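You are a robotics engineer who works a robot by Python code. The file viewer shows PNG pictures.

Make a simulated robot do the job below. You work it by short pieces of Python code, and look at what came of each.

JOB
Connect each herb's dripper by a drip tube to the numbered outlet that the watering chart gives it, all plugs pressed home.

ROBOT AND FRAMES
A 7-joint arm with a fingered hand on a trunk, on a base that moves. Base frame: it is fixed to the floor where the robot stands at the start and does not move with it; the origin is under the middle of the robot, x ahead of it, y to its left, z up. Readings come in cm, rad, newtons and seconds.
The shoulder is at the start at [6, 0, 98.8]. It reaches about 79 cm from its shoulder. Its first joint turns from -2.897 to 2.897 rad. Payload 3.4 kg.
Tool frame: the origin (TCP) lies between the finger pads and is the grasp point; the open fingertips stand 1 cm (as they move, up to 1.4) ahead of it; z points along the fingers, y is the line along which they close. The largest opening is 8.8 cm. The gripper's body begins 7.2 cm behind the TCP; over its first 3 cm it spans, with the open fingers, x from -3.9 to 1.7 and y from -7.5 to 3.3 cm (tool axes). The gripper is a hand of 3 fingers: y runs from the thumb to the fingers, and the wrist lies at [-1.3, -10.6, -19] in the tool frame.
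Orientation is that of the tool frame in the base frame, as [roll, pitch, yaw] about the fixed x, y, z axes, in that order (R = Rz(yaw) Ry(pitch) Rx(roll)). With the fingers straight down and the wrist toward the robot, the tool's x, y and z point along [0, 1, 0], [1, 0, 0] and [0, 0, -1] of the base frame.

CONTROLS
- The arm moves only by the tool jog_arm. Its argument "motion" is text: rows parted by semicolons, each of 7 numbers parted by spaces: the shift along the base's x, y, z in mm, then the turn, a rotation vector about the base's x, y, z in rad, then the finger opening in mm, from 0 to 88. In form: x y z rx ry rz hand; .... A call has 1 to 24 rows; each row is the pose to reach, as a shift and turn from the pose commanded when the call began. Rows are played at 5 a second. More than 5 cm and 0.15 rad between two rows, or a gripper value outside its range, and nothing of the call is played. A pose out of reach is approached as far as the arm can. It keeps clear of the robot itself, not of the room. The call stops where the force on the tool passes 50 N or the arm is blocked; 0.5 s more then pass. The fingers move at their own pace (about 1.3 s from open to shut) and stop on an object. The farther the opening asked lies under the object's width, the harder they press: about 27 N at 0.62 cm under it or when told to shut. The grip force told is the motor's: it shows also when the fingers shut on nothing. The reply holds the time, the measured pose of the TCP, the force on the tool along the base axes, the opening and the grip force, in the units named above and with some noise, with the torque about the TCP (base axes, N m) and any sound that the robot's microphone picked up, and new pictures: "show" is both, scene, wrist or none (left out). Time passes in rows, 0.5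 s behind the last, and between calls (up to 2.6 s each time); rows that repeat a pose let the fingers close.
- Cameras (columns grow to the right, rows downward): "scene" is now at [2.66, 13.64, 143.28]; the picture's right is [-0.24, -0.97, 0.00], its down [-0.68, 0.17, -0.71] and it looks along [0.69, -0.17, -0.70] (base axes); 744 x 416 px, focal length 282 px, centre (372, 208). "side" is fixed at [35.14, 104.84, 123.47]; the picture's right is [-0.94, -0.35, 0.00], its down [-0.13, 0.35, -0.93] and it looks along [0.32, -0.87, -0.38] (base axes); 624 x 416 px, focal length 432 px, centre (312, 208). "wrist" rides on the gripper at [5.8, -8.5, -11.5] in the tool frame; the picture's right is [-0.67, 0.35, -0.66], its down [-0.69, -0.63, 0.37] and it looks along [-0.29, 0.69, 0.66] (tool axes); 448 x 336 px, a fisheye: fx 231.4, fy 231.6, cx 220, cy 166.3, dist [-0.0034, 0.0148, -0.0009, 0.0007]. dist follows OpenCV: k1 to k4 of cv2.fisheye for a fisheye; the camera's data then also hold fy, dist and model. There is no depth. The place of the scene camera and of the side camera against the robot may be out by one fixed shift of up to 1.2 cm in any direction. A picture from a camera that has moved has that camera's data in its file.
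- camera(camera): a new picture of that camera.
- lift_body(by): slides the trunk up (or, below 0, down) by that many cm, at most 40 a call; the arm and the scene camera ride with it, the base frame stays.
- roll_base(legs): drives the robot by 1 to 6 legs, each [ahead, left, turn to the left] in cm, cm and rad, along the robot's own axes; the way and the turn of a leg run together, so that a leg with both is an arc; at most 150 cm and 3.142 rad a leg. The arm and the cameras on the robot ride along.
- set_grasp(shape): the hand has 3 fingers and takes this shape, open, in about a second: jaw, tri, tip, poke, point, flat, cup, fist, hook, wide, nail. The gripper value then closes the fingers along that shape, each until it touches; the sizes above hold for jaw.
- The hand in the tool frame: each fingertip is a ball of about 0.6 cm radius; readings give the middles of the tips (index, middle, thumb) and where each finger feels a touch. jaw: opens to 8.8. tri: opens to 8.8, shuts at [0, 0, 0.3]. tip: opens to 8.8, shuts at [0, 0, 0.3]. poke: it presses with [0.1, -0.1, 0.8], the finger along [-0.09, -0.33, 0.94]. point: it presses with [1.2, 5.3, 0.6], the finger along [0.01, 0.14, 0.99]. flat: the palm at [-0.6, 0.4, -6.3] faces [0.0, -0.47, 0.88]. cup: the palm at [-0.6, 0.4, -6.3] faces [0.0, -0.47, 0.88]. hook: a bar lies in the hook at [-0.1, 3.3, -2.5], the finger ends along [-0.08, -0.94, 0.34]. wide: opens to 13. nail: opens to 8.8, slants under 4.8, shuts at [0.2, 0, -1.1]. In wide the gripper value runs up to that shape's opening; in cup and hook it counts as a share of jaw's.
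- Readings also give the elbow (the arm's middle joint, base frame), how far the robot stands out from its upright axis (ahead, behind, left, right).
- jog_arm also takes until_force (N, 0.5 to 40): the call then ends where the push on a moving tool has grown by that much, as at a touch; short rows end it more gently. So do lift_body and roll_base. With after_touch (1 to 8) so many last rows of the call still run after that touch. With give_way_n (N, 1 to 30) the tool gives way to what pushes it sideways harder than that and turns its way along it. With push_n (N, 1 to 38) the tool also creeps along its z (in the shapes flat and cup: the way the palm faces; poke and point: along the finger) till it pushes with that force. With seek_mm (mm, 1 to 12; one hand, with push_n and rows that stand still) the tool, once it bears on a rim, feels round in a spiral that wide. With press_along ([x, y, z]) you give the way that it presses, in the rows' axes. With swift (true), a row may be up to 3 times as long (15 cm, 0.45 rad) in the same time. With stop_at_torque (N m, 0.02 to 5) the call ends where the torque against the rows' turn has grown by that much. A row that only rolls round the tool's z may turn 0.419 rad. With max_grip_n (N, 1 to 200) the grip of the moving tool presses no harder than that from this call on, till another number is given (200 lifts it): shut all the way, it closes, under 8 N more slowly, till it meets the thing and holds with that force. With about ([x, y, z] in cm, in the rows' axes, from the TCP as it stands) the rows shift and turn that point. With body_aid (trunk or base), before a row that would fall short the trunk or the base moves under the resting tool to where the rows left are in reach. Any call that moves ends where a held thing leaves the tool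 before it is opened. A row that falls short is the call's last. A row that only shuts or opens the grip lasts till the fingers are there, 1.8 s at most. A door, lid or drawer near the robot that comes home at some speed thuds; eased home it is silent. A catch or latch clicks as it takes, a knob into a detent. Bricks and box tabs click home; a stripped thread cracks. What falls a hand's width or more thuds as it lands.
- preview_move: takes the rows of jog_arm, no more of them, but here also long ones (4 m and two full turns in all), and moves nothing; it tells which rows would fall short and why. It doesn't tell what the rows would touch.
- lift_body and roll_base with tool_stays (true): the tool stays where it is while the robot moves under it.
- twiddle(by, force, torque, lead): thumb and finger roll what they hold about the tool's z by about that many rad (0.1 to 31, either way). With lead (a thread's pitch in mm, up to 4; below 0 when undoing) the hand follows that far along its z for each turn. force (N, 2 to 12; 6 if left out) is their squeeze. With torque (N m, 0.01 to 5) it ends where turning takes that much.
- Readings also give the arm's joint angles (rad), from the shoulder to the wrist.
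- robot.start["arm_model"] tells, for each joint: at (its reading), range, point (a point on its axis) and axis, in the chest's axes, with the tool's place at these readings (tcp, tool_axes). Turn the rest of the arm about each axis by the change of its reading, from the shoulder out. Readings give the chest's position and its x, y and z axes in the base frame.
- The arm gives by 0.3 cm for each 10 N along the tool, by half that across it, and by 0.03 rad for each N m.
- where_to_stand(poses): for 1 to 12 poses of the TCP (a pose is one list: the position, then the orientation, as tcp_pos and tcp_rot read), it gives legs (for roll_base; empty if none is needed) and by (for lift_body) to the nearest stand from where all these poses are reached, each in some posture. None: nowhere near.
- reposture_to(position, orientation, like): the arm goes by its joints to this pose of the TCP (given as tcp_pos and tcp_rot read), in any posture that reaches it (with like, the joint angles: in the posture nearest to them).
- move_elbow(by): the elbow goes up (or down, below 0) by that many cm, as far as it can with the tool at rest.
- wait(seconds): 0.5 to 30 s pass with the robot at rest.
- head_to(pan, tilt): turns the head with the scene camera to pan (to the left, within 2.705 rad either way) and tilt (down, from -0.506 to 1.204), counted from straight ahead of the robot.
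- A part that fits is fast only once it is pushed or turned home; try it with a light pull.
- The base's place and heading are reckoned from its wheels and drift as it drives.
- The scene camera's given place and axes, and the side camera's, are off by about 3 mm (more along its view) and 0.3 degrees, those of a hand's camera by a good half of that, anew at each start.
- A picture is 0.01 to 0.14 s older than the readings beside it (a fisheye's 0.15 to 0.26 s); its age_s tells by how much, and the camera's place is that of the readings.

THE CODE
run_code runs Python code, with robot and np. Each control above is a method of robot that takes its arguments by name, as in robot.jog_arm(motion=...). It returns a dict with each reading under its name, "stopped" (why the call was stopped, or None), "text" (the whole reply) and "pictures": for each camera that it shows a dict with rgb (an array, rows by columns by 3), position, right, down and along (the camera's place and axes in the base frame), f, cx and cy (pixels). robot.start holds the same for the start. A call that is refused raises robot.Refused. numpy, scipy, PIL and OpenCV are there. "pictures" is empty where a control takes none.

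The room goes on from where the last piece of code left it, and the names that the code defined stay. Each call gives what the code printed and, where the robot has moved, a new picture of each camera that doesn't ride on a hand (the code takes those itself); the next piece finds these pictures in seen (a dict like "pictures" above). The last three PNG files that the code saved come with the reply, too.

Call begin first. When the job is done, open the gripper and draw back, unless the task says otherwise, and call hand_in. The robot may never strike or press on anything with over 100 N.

Request:
begin()

```text
The code runs in /workdir/runs/start0.
time_s: 0.0
tcp_pos: [45.47, -21.61, 108.96]
tcp_rot: [3.142, -0.001, 1.571]
wrist_force: [-0.3, 0.5, 0.0]
moment: [0.03, 0.01, 0.01]
width: 8.77
grip_force: 0.1
shape: jaw
fingertips: [[0.52, 4.87, 0.18], [-0.92, 5.0, 0.25], [0.03, -4.94, 0.11]]
joint angles: [0.473, 0.093, -0.213, 1.482, 0.464, 1.084, -0.798]
elbow: [10.97, -3.15, 124.2]
trunk travel left (down, up): [-46.1, 12.9]
robot x, y, heading: [0.25, 0.33, -0.002]
stands out: [51.8, 24.5, 23.9, 27.9]
chest position: [-0.08, -0.03, 98.84]
chest axes: [[1.0, 0.0, 0.0004], [0.0, 1.0, -0.0002], [-0.0004, 0.0002, 1.0]]
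head pan, tilt: [-0.246, 0.782]
at 0 s; pictures: scene, side
```

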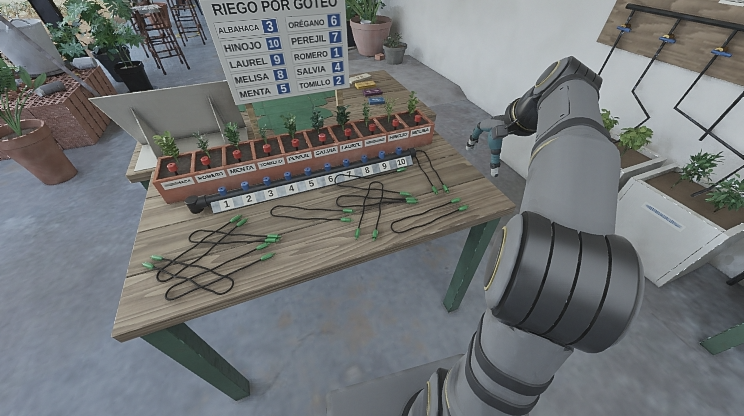

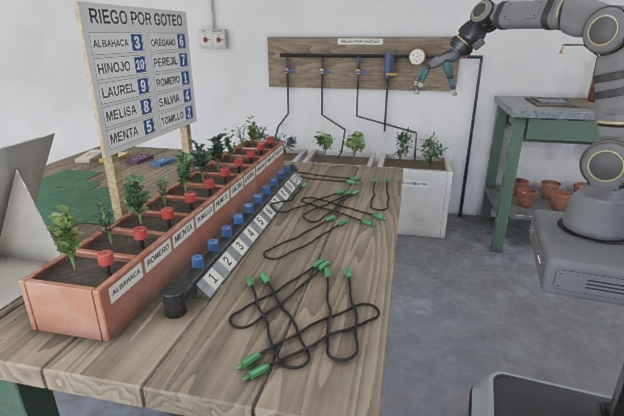

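```python
import numpy as np, cv2, json
from PIL import Image
print(robot.start.keys())
for k,v in robot.start.items():
    if k not in ('pictures','text'): print(k, v)
for k,p in robot.start['pictures'].items():
    print(k, {a:b for a,b in p.items() if a!='rgb'})
def save(rgb,name,box=None,s=3):
    im=Image.fromarray(np.asarray(rgb).astype(np.uint8))
    if box: im=im.crop(box)
    im=im.resize((int(im.width*s),int(im.height*s)),Image.LANCZOS)
    im.save(name)
P=robot.start['pictures']
save(P['scene']['rgb'],'a.png',(120,0,500,320),4)
save(P['side']['rgb'],'b.png',(0,0,420,400),3.5)
```

```text
dict_keys(['stopped', 'text', 'time_s', 'tcp_pos', 'tcp_rot', 'wrist_force', 'moment', 'width', 'grip_force', 'shape', 'fingertips', 'joint angles', 'elbow', 'trunk travel left (down, up)', 'robot x, y, heading', 'stands out', 'chest position', 'chest axes', 'head pan, tilt', 'pictures', 'arm_model'])
stopped None
time_s 0.0
tcp_pos [45.47, -21.61, 108.96]
tcp_rot [3.142, -0.001, 1.571]
wrist_force [-0.3, 0.5, 0.0]
moment [0.03, 0.01, 0.01]
width 8.77
grip_force 0.1
shape jaw
fingertips [[0.52, 4.87, 0.18], [-0.92, 5.0, 0.25], [0.03, -4.94, 0.11]]
joint angles [0.473, 0.093, -0.213, 1.482, 0.464, 1.084, -0.798]
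elbow [10.97, -3.15, 124.2]
trunk travel left (down, up) [-46.1, 12.9]
robot x, y, heading [0.25, 0.33, -0.002]
stands out [51.8, 24.5, 23.9, 27.9]
chest position [-0.08, -0.03, 98.84]
chest axes [[1.0, 0.0, 0.0004], [0.0, 1.0, -0.0002], [-0.0004, 0.0002, 1.0]]
head pan, tilt [-0.246, 0.782]
arm_model {'at': [0.47246, 0.09303, -0.2131, 1.48126, 0.46461, 1.08455, -0.79709], 'range': [[-2.86234, 2.86234], [-1.46608, 2.05949], [-2.56563, 2.56563], [0.03491, 2.56563], [-2.86234, 2.86234], [-2.00713, 2.00713], [-3.00197, 3.00197]], 'point': [[6.04, -0.02, -15.32], [6.04, -0.02, 0.03], [6.69, -0.35, 7.81], [10.85, -3.29, 25.64], [18.59, -9.53, 29.05], [34.95, -22.89, 29.01], [39.16, -22.88, 23.42]], 'axis': [[-0.0004, 0.0002, -1.0], [0.4551, 0.8904, 0.0], [0.0831, -0.0425, 0.9956], [0.6323, 0.7745, -0.0197], [0.7746, -0.6325, -0.0018], [0.5715, 0.6987, 0.4303], [0.6014, 0.0001, -0.7989]], 'slides': [False, False, False, False, False, False, False], 'tcp': [45.53, -21.62, 10.03], 'tool_axes': [[0.0, 1.0, 0.0001], [1.0, 0.0, -0.0005], [-0.0005, 0.0001, -1.0]]}
scene {'position': array([  2.66,  13.64, 143.28]), 'right': array([-2.432e-01, -9.700e-01,  1.000e-04]), 'down': array([-0.6837,  0.1714, -0.7093]), 'along': array([ 0.688 , -0.1726, -0.7049]), 'f': 282.4, 'cx': 372.0, 'cy': 208.0, 'age_s': 0.097}
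wrist {'position': array([ 36.83, -15.83, 120.31]), 'right': array([ 0.3485, -0.6709,  0.6545]), 'down': array([-0.6302, -0.6846, -0.3662]), 'along': array([ 0.6938, -0.2849, -0.6615]), 'f': 231.4, 'cx': 220.0, 'cy': 166.3, 'fy': 231.6, 'dist': array([-0.0034,  0.0148, -0.0009,  0.0007]), 'model': 'fisheye', 'age_s': 0.234}
side {'position': array([ 35.14, 104.84, 123.47]), 'right': array([-0.9384, -0.3456,  0.    ]), 'down': array([-0.1297,  0.3522, -0.9269]), 'along': array([ 0.3203, -0.8698, -0.3753]), 'f': 432.1, 'cx': 312.0, 'cy': 208.0, 'age_s': 0.098}
at 0 s; pictures: a.png, b.png
```

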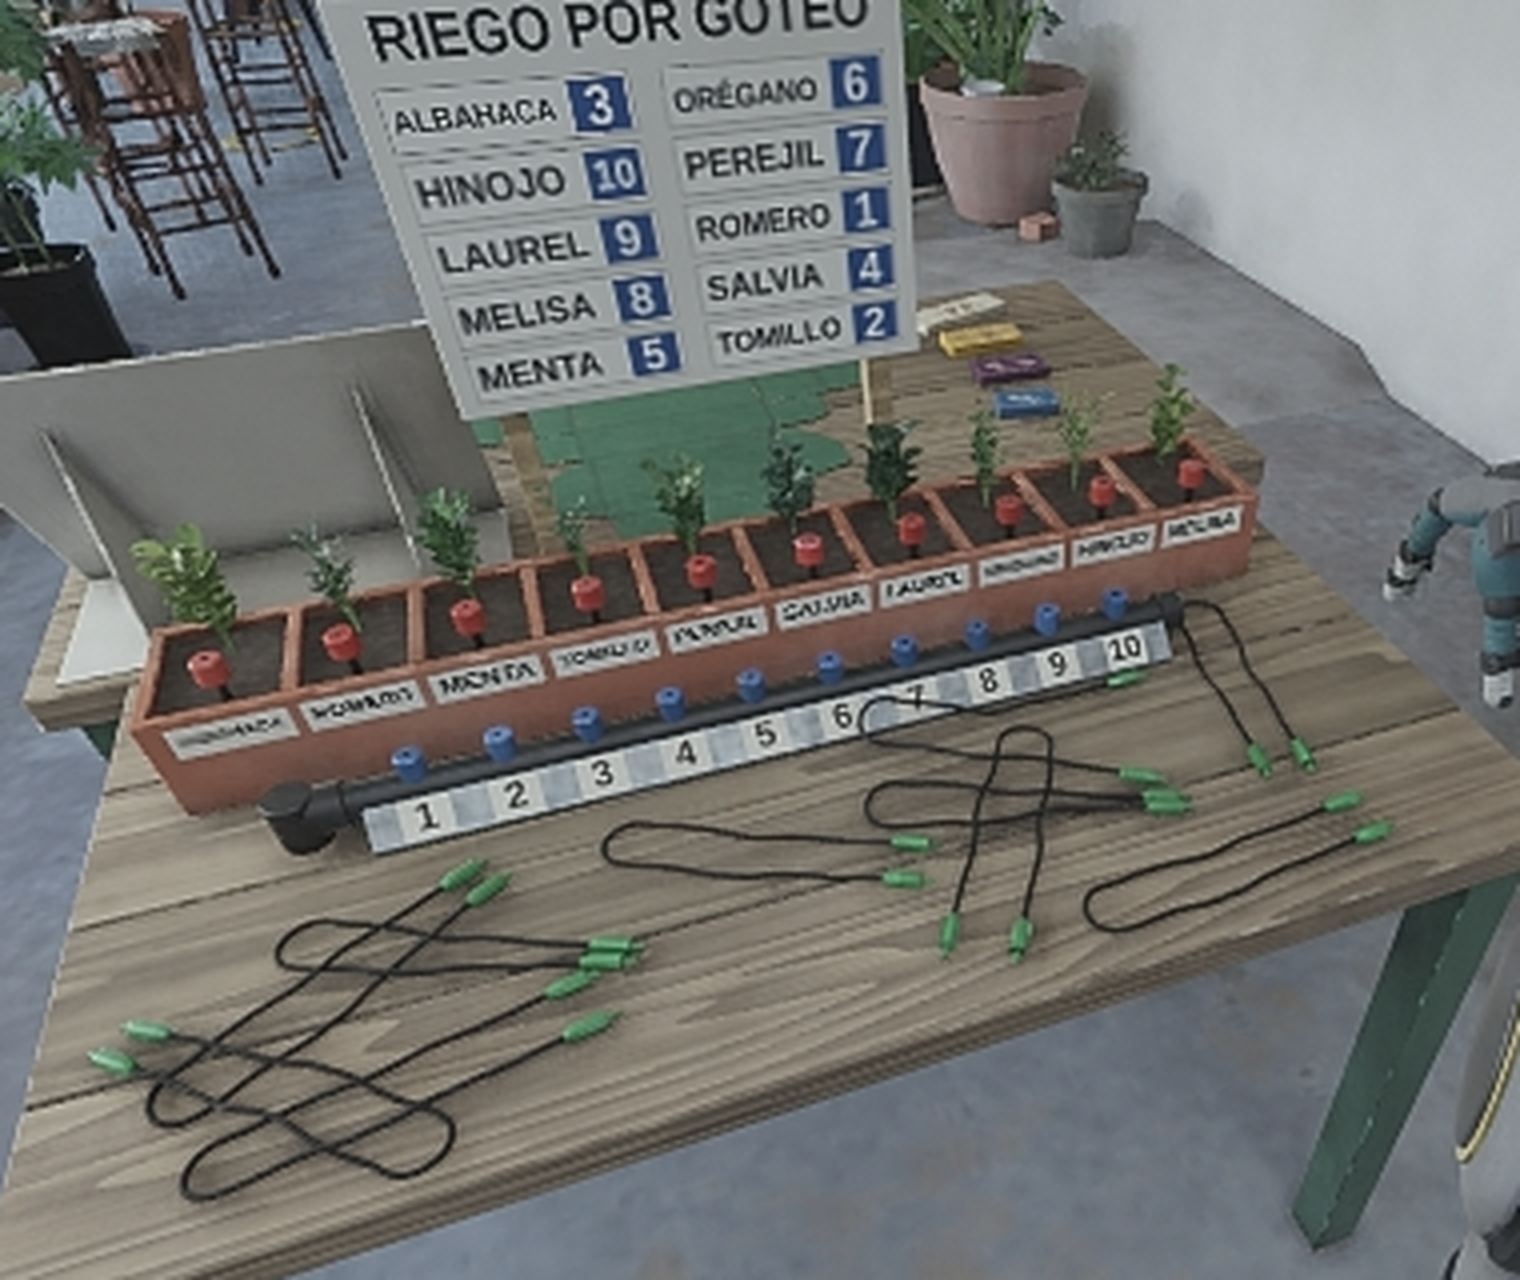

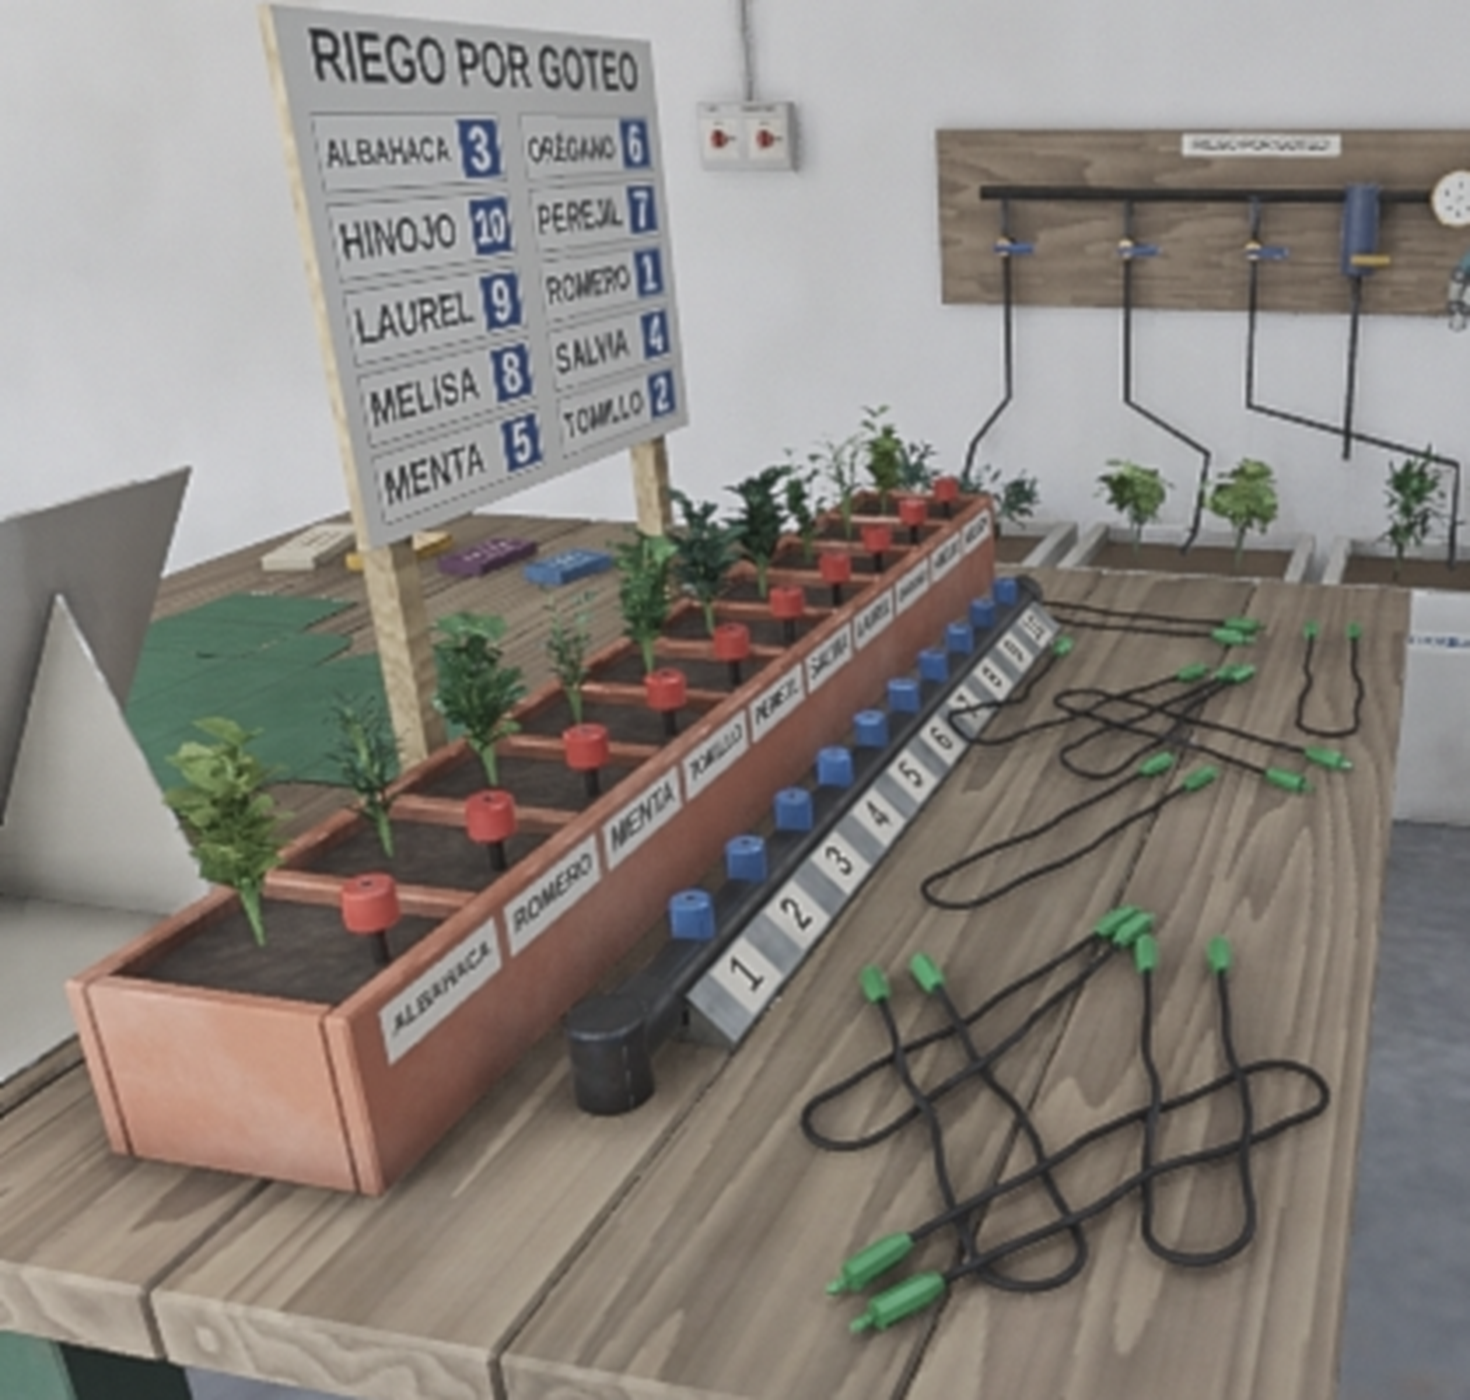

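```python
from scipy.spatial.transform import Rotation as Rot
def ray(p,u,v):
    if p.get('model')=='fisheye':
        K=np.array([[p['f'],0,p['cx']],[0,p['fy'],p['cy']],[0,0,1.]])
        x=(u-p['cx'])/p['f']; y=(v-p['cy'])/p['fy']
        td=np.hypot(x,y); th=td; k=p['dist']
        for _ in range(10):
            th=td/(1+k[0]*th**2+k[1]*th**4+k[2]*th**6+k[3]*th**8)
        s=np.sin(th)/max(td,1e-9)
        d=np.array([x*s,y*s,np.cos(th)])
    else:
        d=np.array([(u-p['cx'])/p['f'],(v-p['cy'])/p['f'],1.])
    w=d[0]*np.array(p['right'])+d[1]*np.array(p['down'])+d[2]*np.array(p['along'])
    return np.array(p['position'],float),w/np.linalg.norm(w)
def proj(p,X):
    X=np.asarray(X,float); d=X-np.array(p['position'])
    x=d@np.array(p['right']); y=d@np.array(p['down']); z=d@np.array(p['along'])
    if p.get('model')=='fisheye':
        r=np.hypot(x,y); th=np.arctan2(r,z); k=p['dist']
        td=th*(1+k[0]*th**2+k[1]*th**4+k[2]*th**6+k[3]*th**8)
        return np.stack([p['cx']+p['f']*td*x/np.maximum(r,1e-9),p['cy']+p['fy']*td*y/np.maximum(r,1e-9)],-1)
    return np.stack([p['cx']+p['f']*x/z,p['cy']+p['f']*y/z],-1)
def tri(rays):
    A=np.zeros((3,3));b=np.zeros(3)
    for o,d in rays:
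        M=np.eye(3)-np.outer(d,d);A+=M;b+=M@o
    X=np.linalg.solve(A,b)
    return X,[float(np.linalg.norm(np.cross(X-o,d))) for o,d in rays]
def onz(p,u,v,z):
    o,d=ray(p,u,v); return o+d*(z-o[2])/d[2]
np.set_printoptions(precision=2,suppress=True,linewidth=150)
sc=lambda u,v:ray(P['scene'],120+u/4-.5,v/4-.5)
sd=lambda u,v:ray(P['side'],u/3.5-.5,v/3.5-.5)
red_a=[(208,665),(341,640),(467,615),(587,592),(701,570),(808,548),(911,527),(1008,509),(1102,490),(1191,472)]
red_b=[(371,900),(490,815),(586,746),(665,689),(731,641),(787,602),(836,568),(876,538),(913,511),(946,489)]
blu_a=[(407,763),(498,742),(586,722),(670,703),(751,685),(829,667),(904,650),(977,634),(1047,618),(1115,603)]
blu_b=[(692,914),(746,858),(793,809),(835,767),(871,728),(904,694),(933,664),(959,637),(983,613),(1006,591)]
for a,b in list(zip(red_a,red_b))+list(zip(blu_a,blu_b)):
    print(tri([sc(*a),sd(*b)]))
print('plugs')
for a,b in [((146,1031),(877,1260)),((113,1061),(905,1300)),((460,876),(874,985)),((487,889),(927,972)),((588,1026),(1218,955)),((905,879),(1199,779)),((912,843),(1156,765)),((949,930),(1284,778)),((1021,935),(1324,758)),((1372,833),(1355,631)),((1341,802),(1311,632))]:
    print(tri([sc(*a),sd(*b)]))
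save(P['wrist']['rgb'],'a.png',None,3)
```

```text
(array([88.83, 57.57, 89.51]), [0.15600853083639357, 0.15600853083638377])
(array([90.12, 47.97, 89.42]), [0.1187414570285307, 0.11874145702854356])
(array([91.43, 38.32, 89.4 ]), [0.12228681135638671, 0.12228681135637015])
(array([92.72, 28.62, 89.37]), [0.08650923718138892, 0.08650923718138391])
(array([94.01, 18.9 , 89.36]), [0.04536569391955915, 0.04536569391957705])
(array([95.29,  9.28, 89.35]), [0.11560538941845647, 0.11560538941846202])
(array([96.54, -0.45, 89.36]), [0.18088766207816007, 0.1808876620781424])
(array([ 97.89, -10.06,  89.29]), [0.09101909797583087, 0.09101909797583055])
(array([ 99.15, -19.82,  89.35]), [0.09045473973848998, 0.090454739738516])
(array([100.38, -29.5 ,  89.32]), [0.1748169899379322, 0.17481698993794187])
(array([80.95, 44.07, 83.15]), [0.052545692147785525, 0.0525456921477642])
(array([81.92, 37.15, 83.12]), [0.06933715227394009, 0.06933715227394206])
(array([82.89, 30.18, 83.09]), [0.06796009132875694, 0.06796009132872634])
(array([83.79, 23.25, 83.05]), [0.10038880576554224, 0.1003888057655549])
(array([84.72, 16.32, 83.07]), [0.04144412360835812, 0.041444123608346185])
(array([85.61,  9.38, 83.1 ]), [0.053097597081710204, 0.053097597081681706])
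(array([86.54,  2.47, 83.09]), [0.05298907358789584, 0.05298907358791067])
(array([87.49, -4.51, 83.03]), [0.029571234167107528, 0.029571234167102674])
(array([ 88.41, -11.45,  83.  ]), [0.061256514500194474, 0.06125651450020231])
(array([ 89.21, -18.39,  83.  ]), [0.0912078652934191, 0.09120786529341614])
plugs
(array([61.36, 60.29, 78.74]), [0.06439835184548, 0.06439835184545979])
(array([59.28, 61.84, 78.62]), [0.09113439285735428, 0.09113439285735975])
(array([71.79, 40.72, 78.59]), [0.033374350384839255, 0.03337435038483654])
(array([69.64, 38.52, 78.69]), [0.03273057002388313, 0.03273057002391069])
(array([54.7 , 30.82, 78.51]), [0.04140058884257456, 0.041400588842576955])
(array([62.98,  6.97, 78.52]), [0.033133141580649034, 0.03313314158064332])
(array([66.7 ,  5.72, 78.57]), [0.03003443247921849, 0.030034432479229566])
(array([57.12,  4.69, 78.51]), [0.020484761347668735, 0.020484761347671788])
(array([55.31, -0.42, 78.4 ]), [0.07192376649874946, 0.07192376649874706])
(array([ 58.83, -30.82,  78.59]), [0.062299112524519605, 0.0622991125245163])
(array([ 62.94, -30.13,  78.32]), [0.04286063730135849, 0.042860637301379595])
at 0 s; pictures: a.png
```

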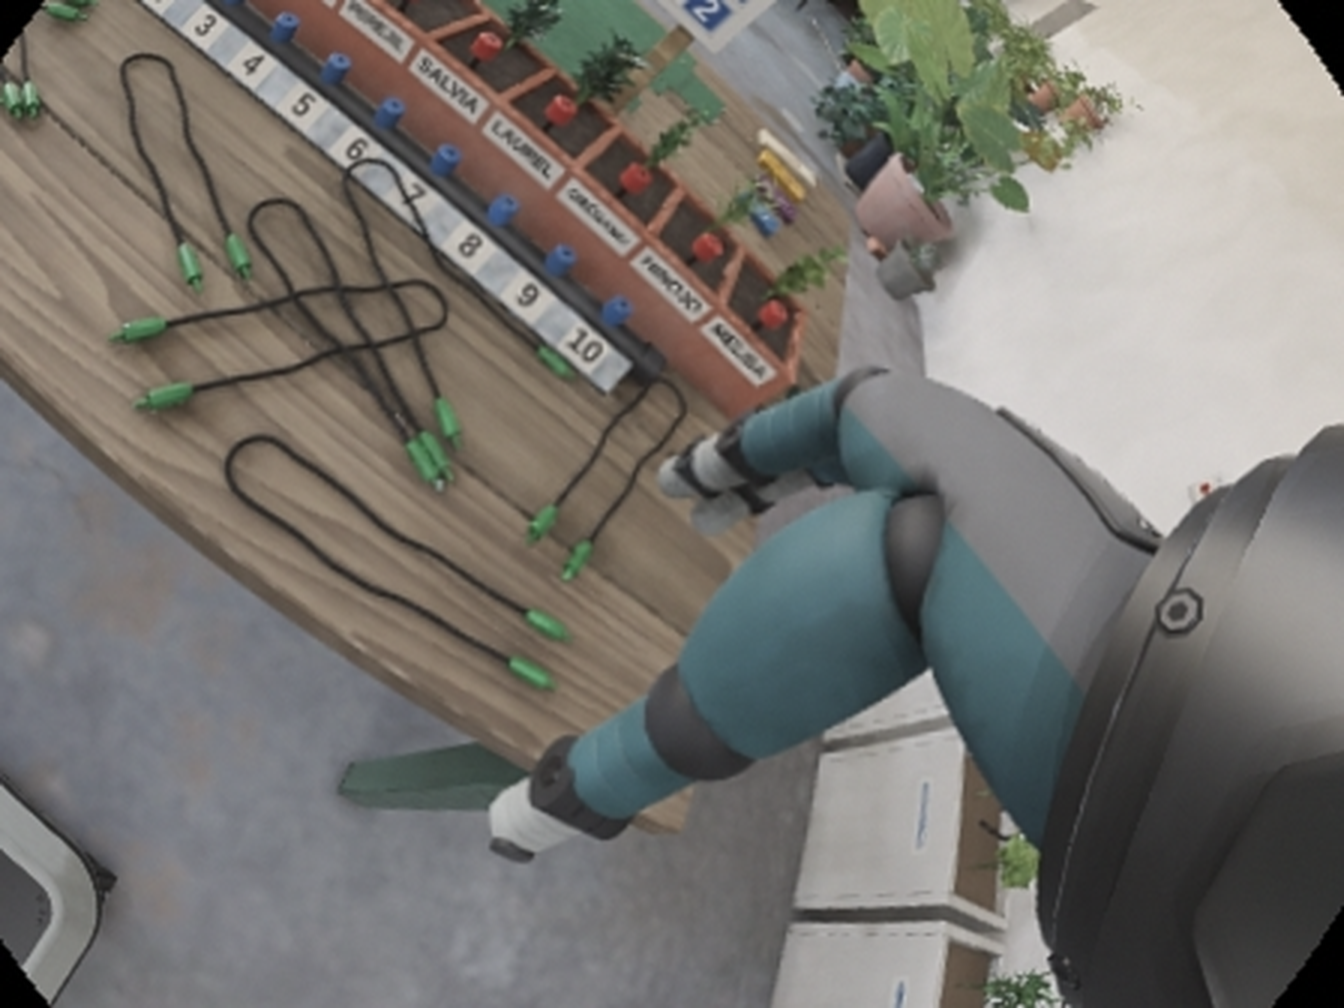

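```python
S0=P['scene']
for uv in [(112,335),(515,205),(300,274),(150,183)]:
    print(uv,onz(S0,*uv,77.8))
print('legs',onz(S0,243,400,0),onz(S0,449,312,0))
r=robot.head_to(pan=1.2,tilt=0.9); save(r['pictures']['scene']['rgb'],'a.png',None,2)
r=robot.head_to(pan=-1.3,tilt=0.9); save(r['pictures']['scene']['rgb'],'b.png',None,2)
r=robot.head_to(pan=0.3,tilt=1.2); save(r['pictures']['scene']['rgb'],'c.png',None,2)
print(r['text'])
```

```text
(112, 335) [41.31 64.64 77.8 ]
(515, 205) [ 56.38 -48.86  77.8 ]
(300, 274) [47.05 22.27 77.8 ]
(150, 183) [98.48 72.25 77.8 ]
legs [43.   60.35  0.  ] [ 57.52 -41.82   0.  ]
time_s: 6.7
tcp_pos: [45.47, -21.61, 108.96]
tcp_rot: [3.142, -0.001, 1.571]
wrist_force: [0.1, -0.5, -0.3]
moment: [-0.01, 0.01, -0.01]
width: 8.77
grip_force: 0.1
shape: jaw
fingertips: [[0.52, 4.87, 0.18], [-0.92, 5.0, 0.25], [0.03, -4.94, 0.11]]
joint angles: [0.473, 0.093, -0.213, 1.482, 0.464, 1.084, -0.798]
elbow: [10.97, -3.15, 124.2]
trunk travel left (down, up): [-46.1, 12.9]
robot x, y, heading: [0.25, 0.33, -0.002]
stands out: [51.8, 24.5, 25.2, 27.9]
chest position: [-0.08, -0.03, 98.84]
chest axes: [[1.0, 0.0, 0.0004], [0.0, 1.0, -0.0002], [-0.0004, 0.0002, 1.0]]
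head pan, tilt: [0.3, 1.203]
at 7 s; pictures: scene, side, a.png, b.png, c.png
```

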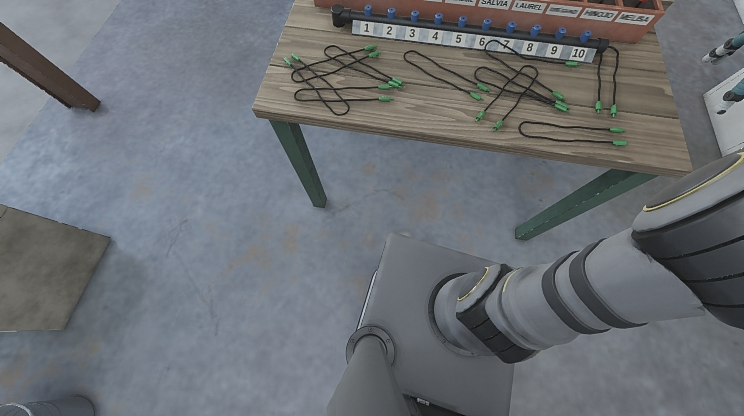

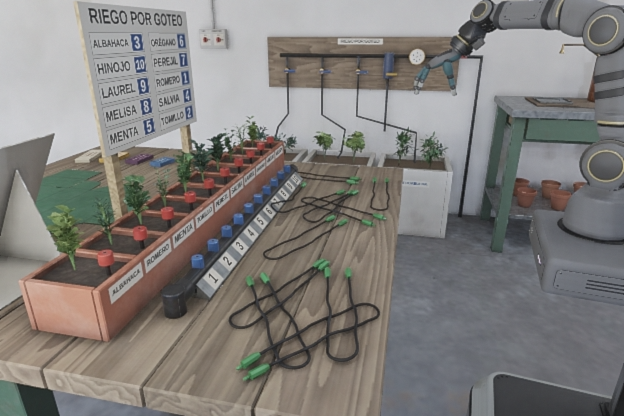

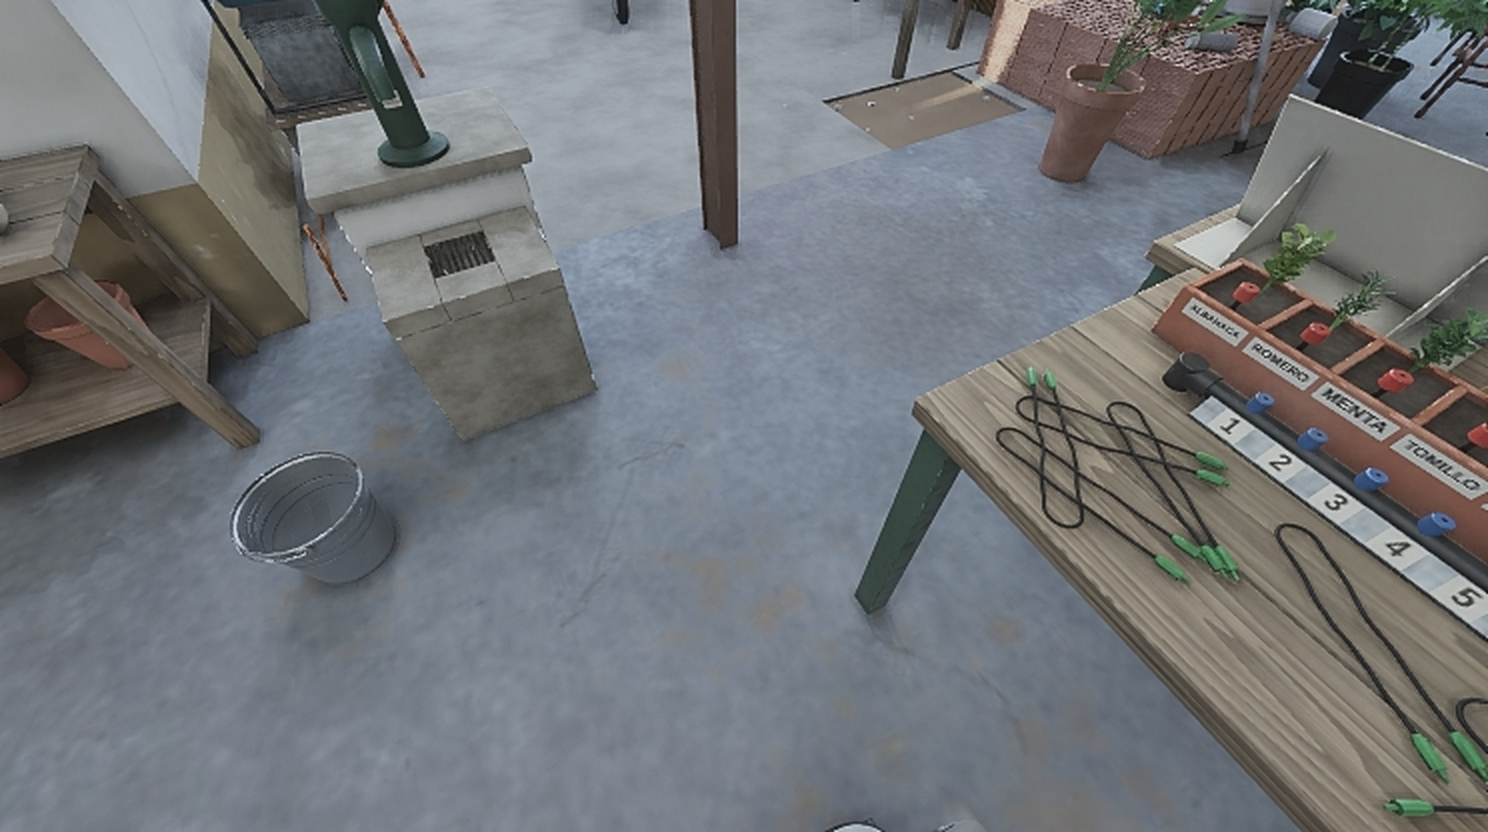

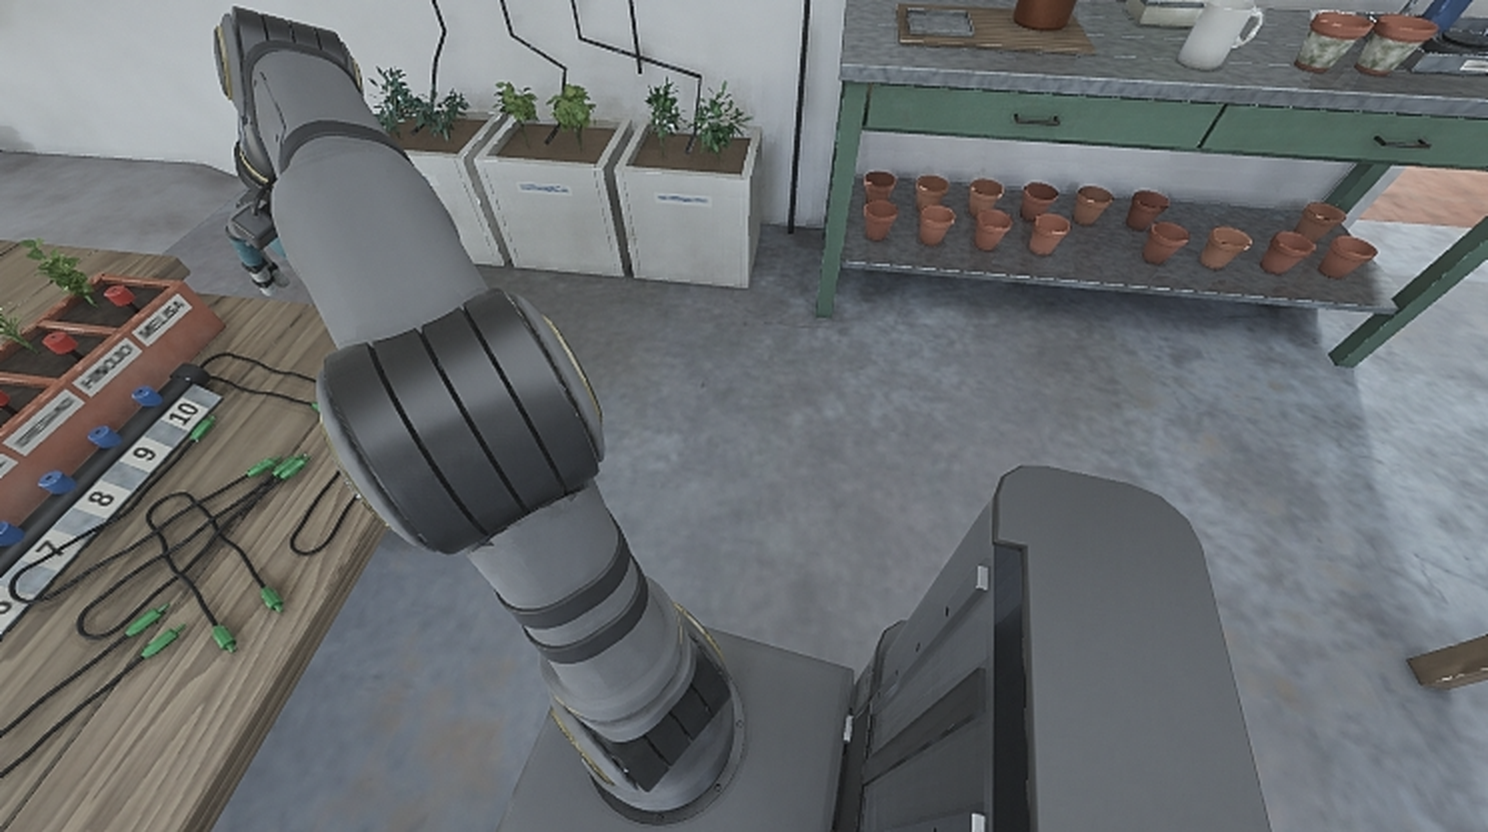

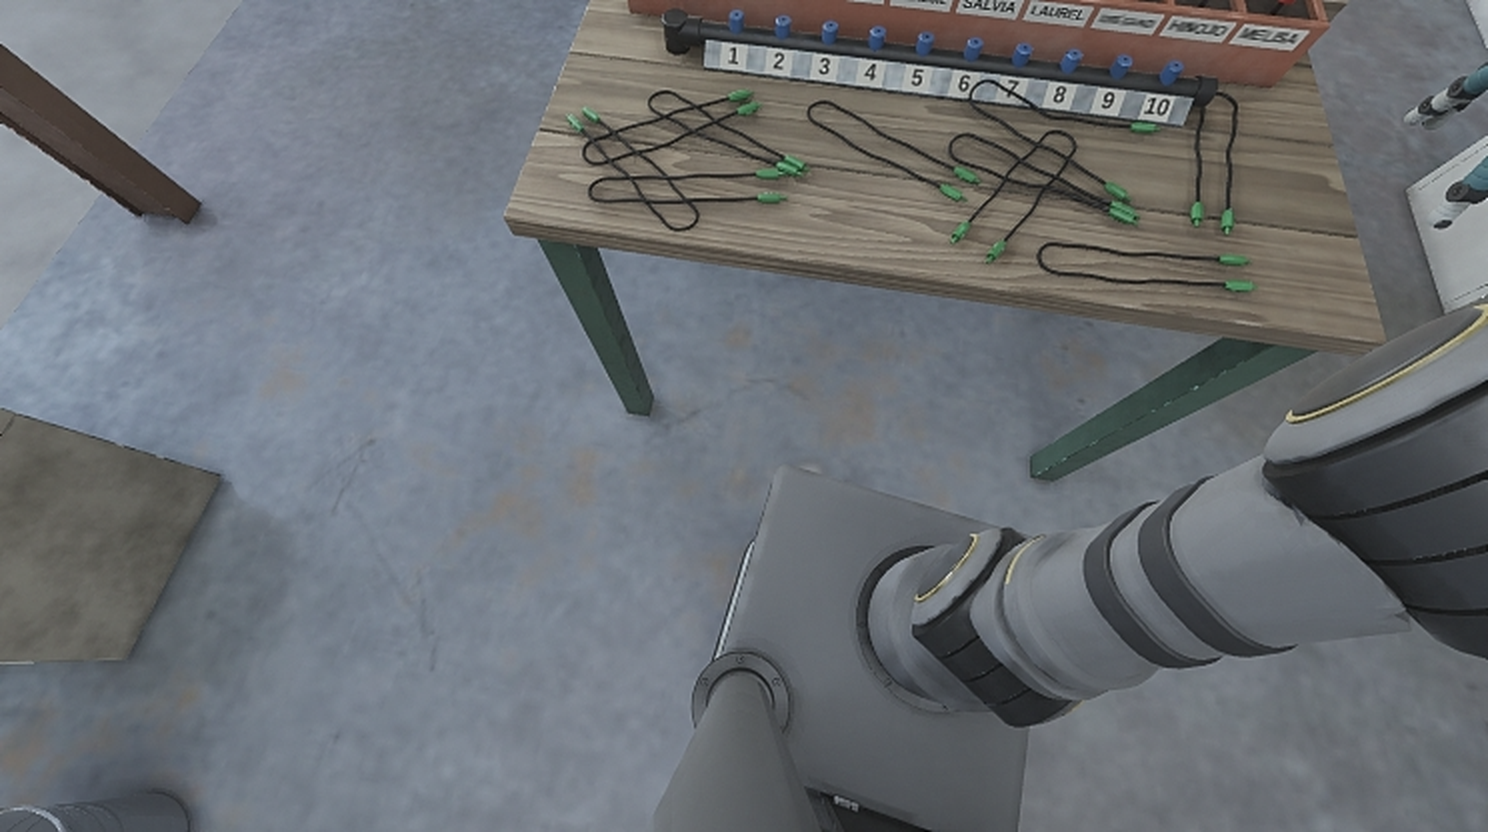

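```python
S1=seen['scene']; SD=seen['side']
print(tri([ray(S1,390,233),ray(SD,545,258)]))
print(onz(S1,390,233,83.5),onz(S1,360,325,83.5),onz(S1,500,263,83.5),onz(S1,370,345,83.5))
save(SD['rgb'],'a.png',(440,140,624,416),4)
lib=r'''
import numpy as np, cv2
from scipy.spatial.transform import Rotation as Rot
AM=robot.start['arm_model']
Q0=np.array(AM['at']); QR=np.array(AM['range']); AP=np.array(AM['point']); AX=np.array(AM['axis']); AX=AX/np.linalg.norm(AX,axis=1)[:,None]
T0p=np.array(AM['tcp']); T0R=Rot.from_matrix(np.array(AM['tool_axes']).T).as_matrix()
def _rot(a,t):
    K=np.array([[0,-a[2],a[1]],[a[2],0,-a[0]],[-a[1],a[0],0]])
    return np.eye(3)+np.sin(t)*K+(1-np.cos(t))*K@K
def fk(q,full=False):
    R=np.eye(3);t=np.zeros(3);pts=[];axs=[]
    for i in range(7):
        pts.append(R@AP[i]+t);axs.append(R@AX[i])
        Ri=_rot(AX[i],q[i]-Q0[i]); t=R@(AP[i]-Ri@AP[i])+t; R=R@Ri
    p=R@T0p+t; Rt=R@T0R
    if full: return p,Rt,np.array(pts),np.array(axs)
    return p,Rt
def ik(p,R,q0,it=60,marg=0.05):
    q=np.array(q0,float)
    for k in range(it):
        pc,Rc,pts,axs=fk(q,True)
        e=np.r_[(p-pc)/30,Rot.from_matrix(R@Rc.T).as_rotvec()]
        if np.linalg.norm(e)<1e-3: return q,True
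        J=np.vstack([np.cross(axs,pc-pts).T/30,axs.T])
        n=np.linalg.norm(e)
        if n>0.5: e=e*0.5/n
        dq=J.T@np.linalg.solve(J@J.T+0.002*np.eye(6),e)
        lock=((q+dq<QR[:,0]+marg)|(q+dq>QR[:,1]-marg))
        if lock.any():
            J[:,lock]=0
            dq2=J.T@np.linalg.solve(J@J.T+0.002*np.eye(6),e); dq=np.where(lock,dq,dq2)
        q=np.clip(q+dq,QR[:,0]+marg,QR[:,1]-marg)
    return q,False
'''
exec(lib)
p,R,pts,axs=fk(Q0,True)
print(p,R); print((pts-p)@R); print(axs@R)
p,R,pts,axs=fk(np.zeros(7),True); print(p,R,pts,axs,sep='\n')
print(robot.preview_move(motion="200 200 -200 0 0 0 88"))
print(robot.where_to_stand(poses=[[95,10,92,3.14,0,1.57]]))
```

```text
(array([17.45, 18.68, 82.25]), [0.6755726705819302, 0.6755726705819314])
[16.41 18.85 83.5 ] [-2.23 19.32 83.5 ] [16.93 -3.85 83.5 ] [-4.87 16.56 83.5 ]
[ 45.53 -21.62  10.03] [[ 0.  1. -0.]
 [ 1.  0.  0.]
 [ 0. -0. -1.]]
[[ 21.6  -39.48  25.37]
 [ 21.6  -39.48  10.02]
 [ 21.27 -38.84   2.24]
 [ 18.33 -34.69 -15.59]
 [ 12.09 -26.95 -19.01]
 [ -1.27 -10.59 -18.97]
 [ -1.26  -6.38 -13.39]]
[[ 0.    0.    1.  ]
 [ 0.89  0.46 -0.  ]
 [-0.04  0.08 -1.  ]
 [ 0.77  0.63  0.02]
 [-0.63  0.77  0.  ]
 [ 0.7   0.57 -0.43]
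 [ 0.    0.6   0.8 ]]
[ 9.05  1.22 78.65]
[[ 0.  -0.8  0.6]
 [ 1.  -0.  -0. ]
 [ 0.   0.6  0.8]]
[[  6.04  -0.02 -15.32]
 [  6.04  -0.02   0.03]
 [  6.04  -0.02   7.84]
 [  9.48  -0.03  26.07]
 [  6.06  -0.03  36.  ]
 [  6.07  -0.04  57.12]
 [  6.08  -0.04  64.12]]
[[-0.  0. -1.]
 [ 0.  1.  0.]
 [ 0. -0.  1.]
 [-0.  1.  0.]
 [ 0. -0.  1.]
 [ 0.  1.  0.]
 [ 0. -0.  1.]]
{'stopped': None, 'text': 'every row is in reach\nfingertips at the last pose, as now bent (base frame): [[70.4, -1.1, 88.6], [70.5, -2.5, 88.5], [60.5, -1.6, 88.7]]', 'every row is in reach': '', 'fingertips at the last pose, as now bent (base frame)': [[70.4, -1.1, 88.6], [70.5, -2.5, 88.5], [60.5, -1.6, 88.7]], 'pictures': {}}
{'stopped': None, 'text': 'legs: [[37.5, 0.0, 0.0]]\nby: 10.0', 'legs': [[37.5, 0.0, 0.0]], 'by': 10.0, 'pictures': {}}
at 7 s; pictures: scene, side, a.png
```

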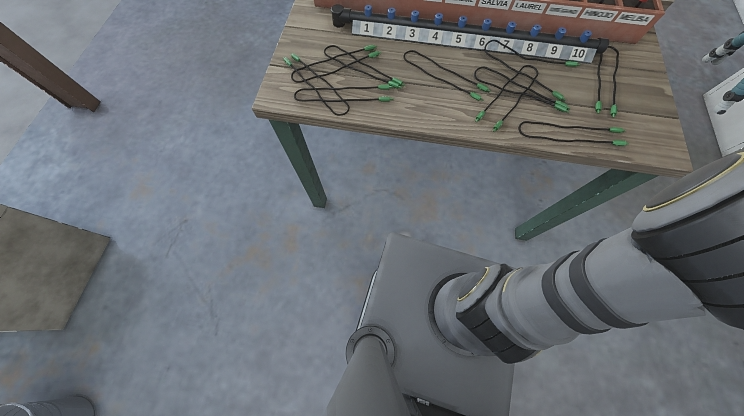

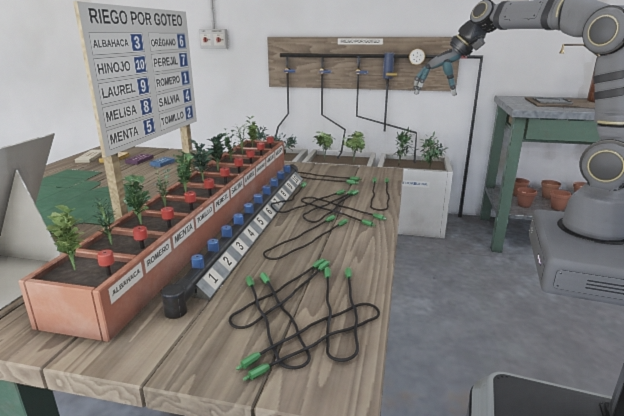

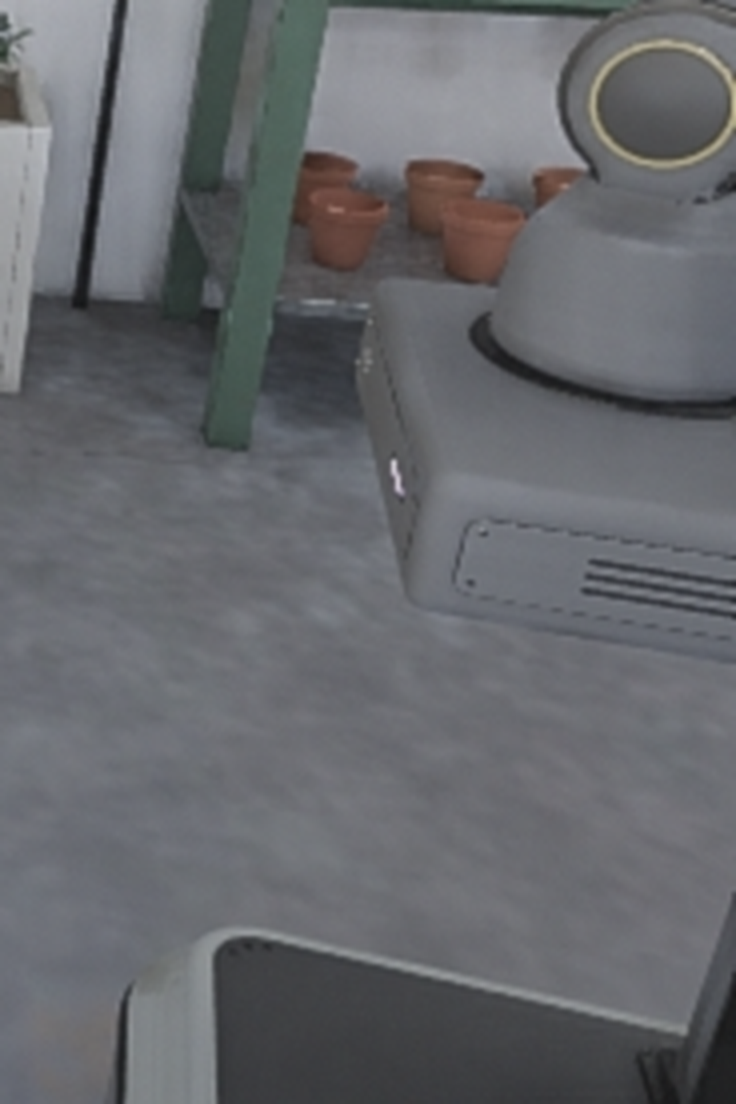

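```python
r=robot.roll_base(legs=[[0,0,0.134],[26,0,0]])
print(r['text'])
r=robot.head_to(pan=-0.1,tilt=0.85)
save(r['pictures']['scene']['rgb'],'a.png',None,2.5)
w=robot.camera(camera='wrist'); save(w['pictures']['wrist']['rgb'],'b.png',None,3)
```

```text
time_s: 9.3
tcp_pos: [73.39, -12.42, 108.91]
tcp_rot: [3.14, 0.0, 1.697]
wrist_force: [-0.5, -0.2, 0.3]
moment: [0.04, 0.01, -0.01]
width: 8.78
grip_force: 0.1
shape: jaw
fingertips: [[0.52, 4.87, 0.18], [-0.92, 5.0, 0.25], [0.03, -4.94, 0.11]]
joint angles: [0.473, 0.093, -0.213, 1.482, 0.464, 1.084, -0.798]
elbow: [36.77, 1.31, 124.58]
trunk travel left (down, up): [-46.1, 12.9]
robot x, y, heading: [25.78, 3.56, 0.125]
stands out: [51.8, 27.7, 26.5, 27.9]
chest position: [25.57, 3.2, 98.81]
chest axes: [[0.9921, 0.1251, 0.0009], [-0.1251, 0.9921, -0.0002], [-0.0009, 0.0001, 1.0]]
head pan, tilt: [0.3, 1.203]
at 11 s; pictures: scene, side, a.png, b.png
```

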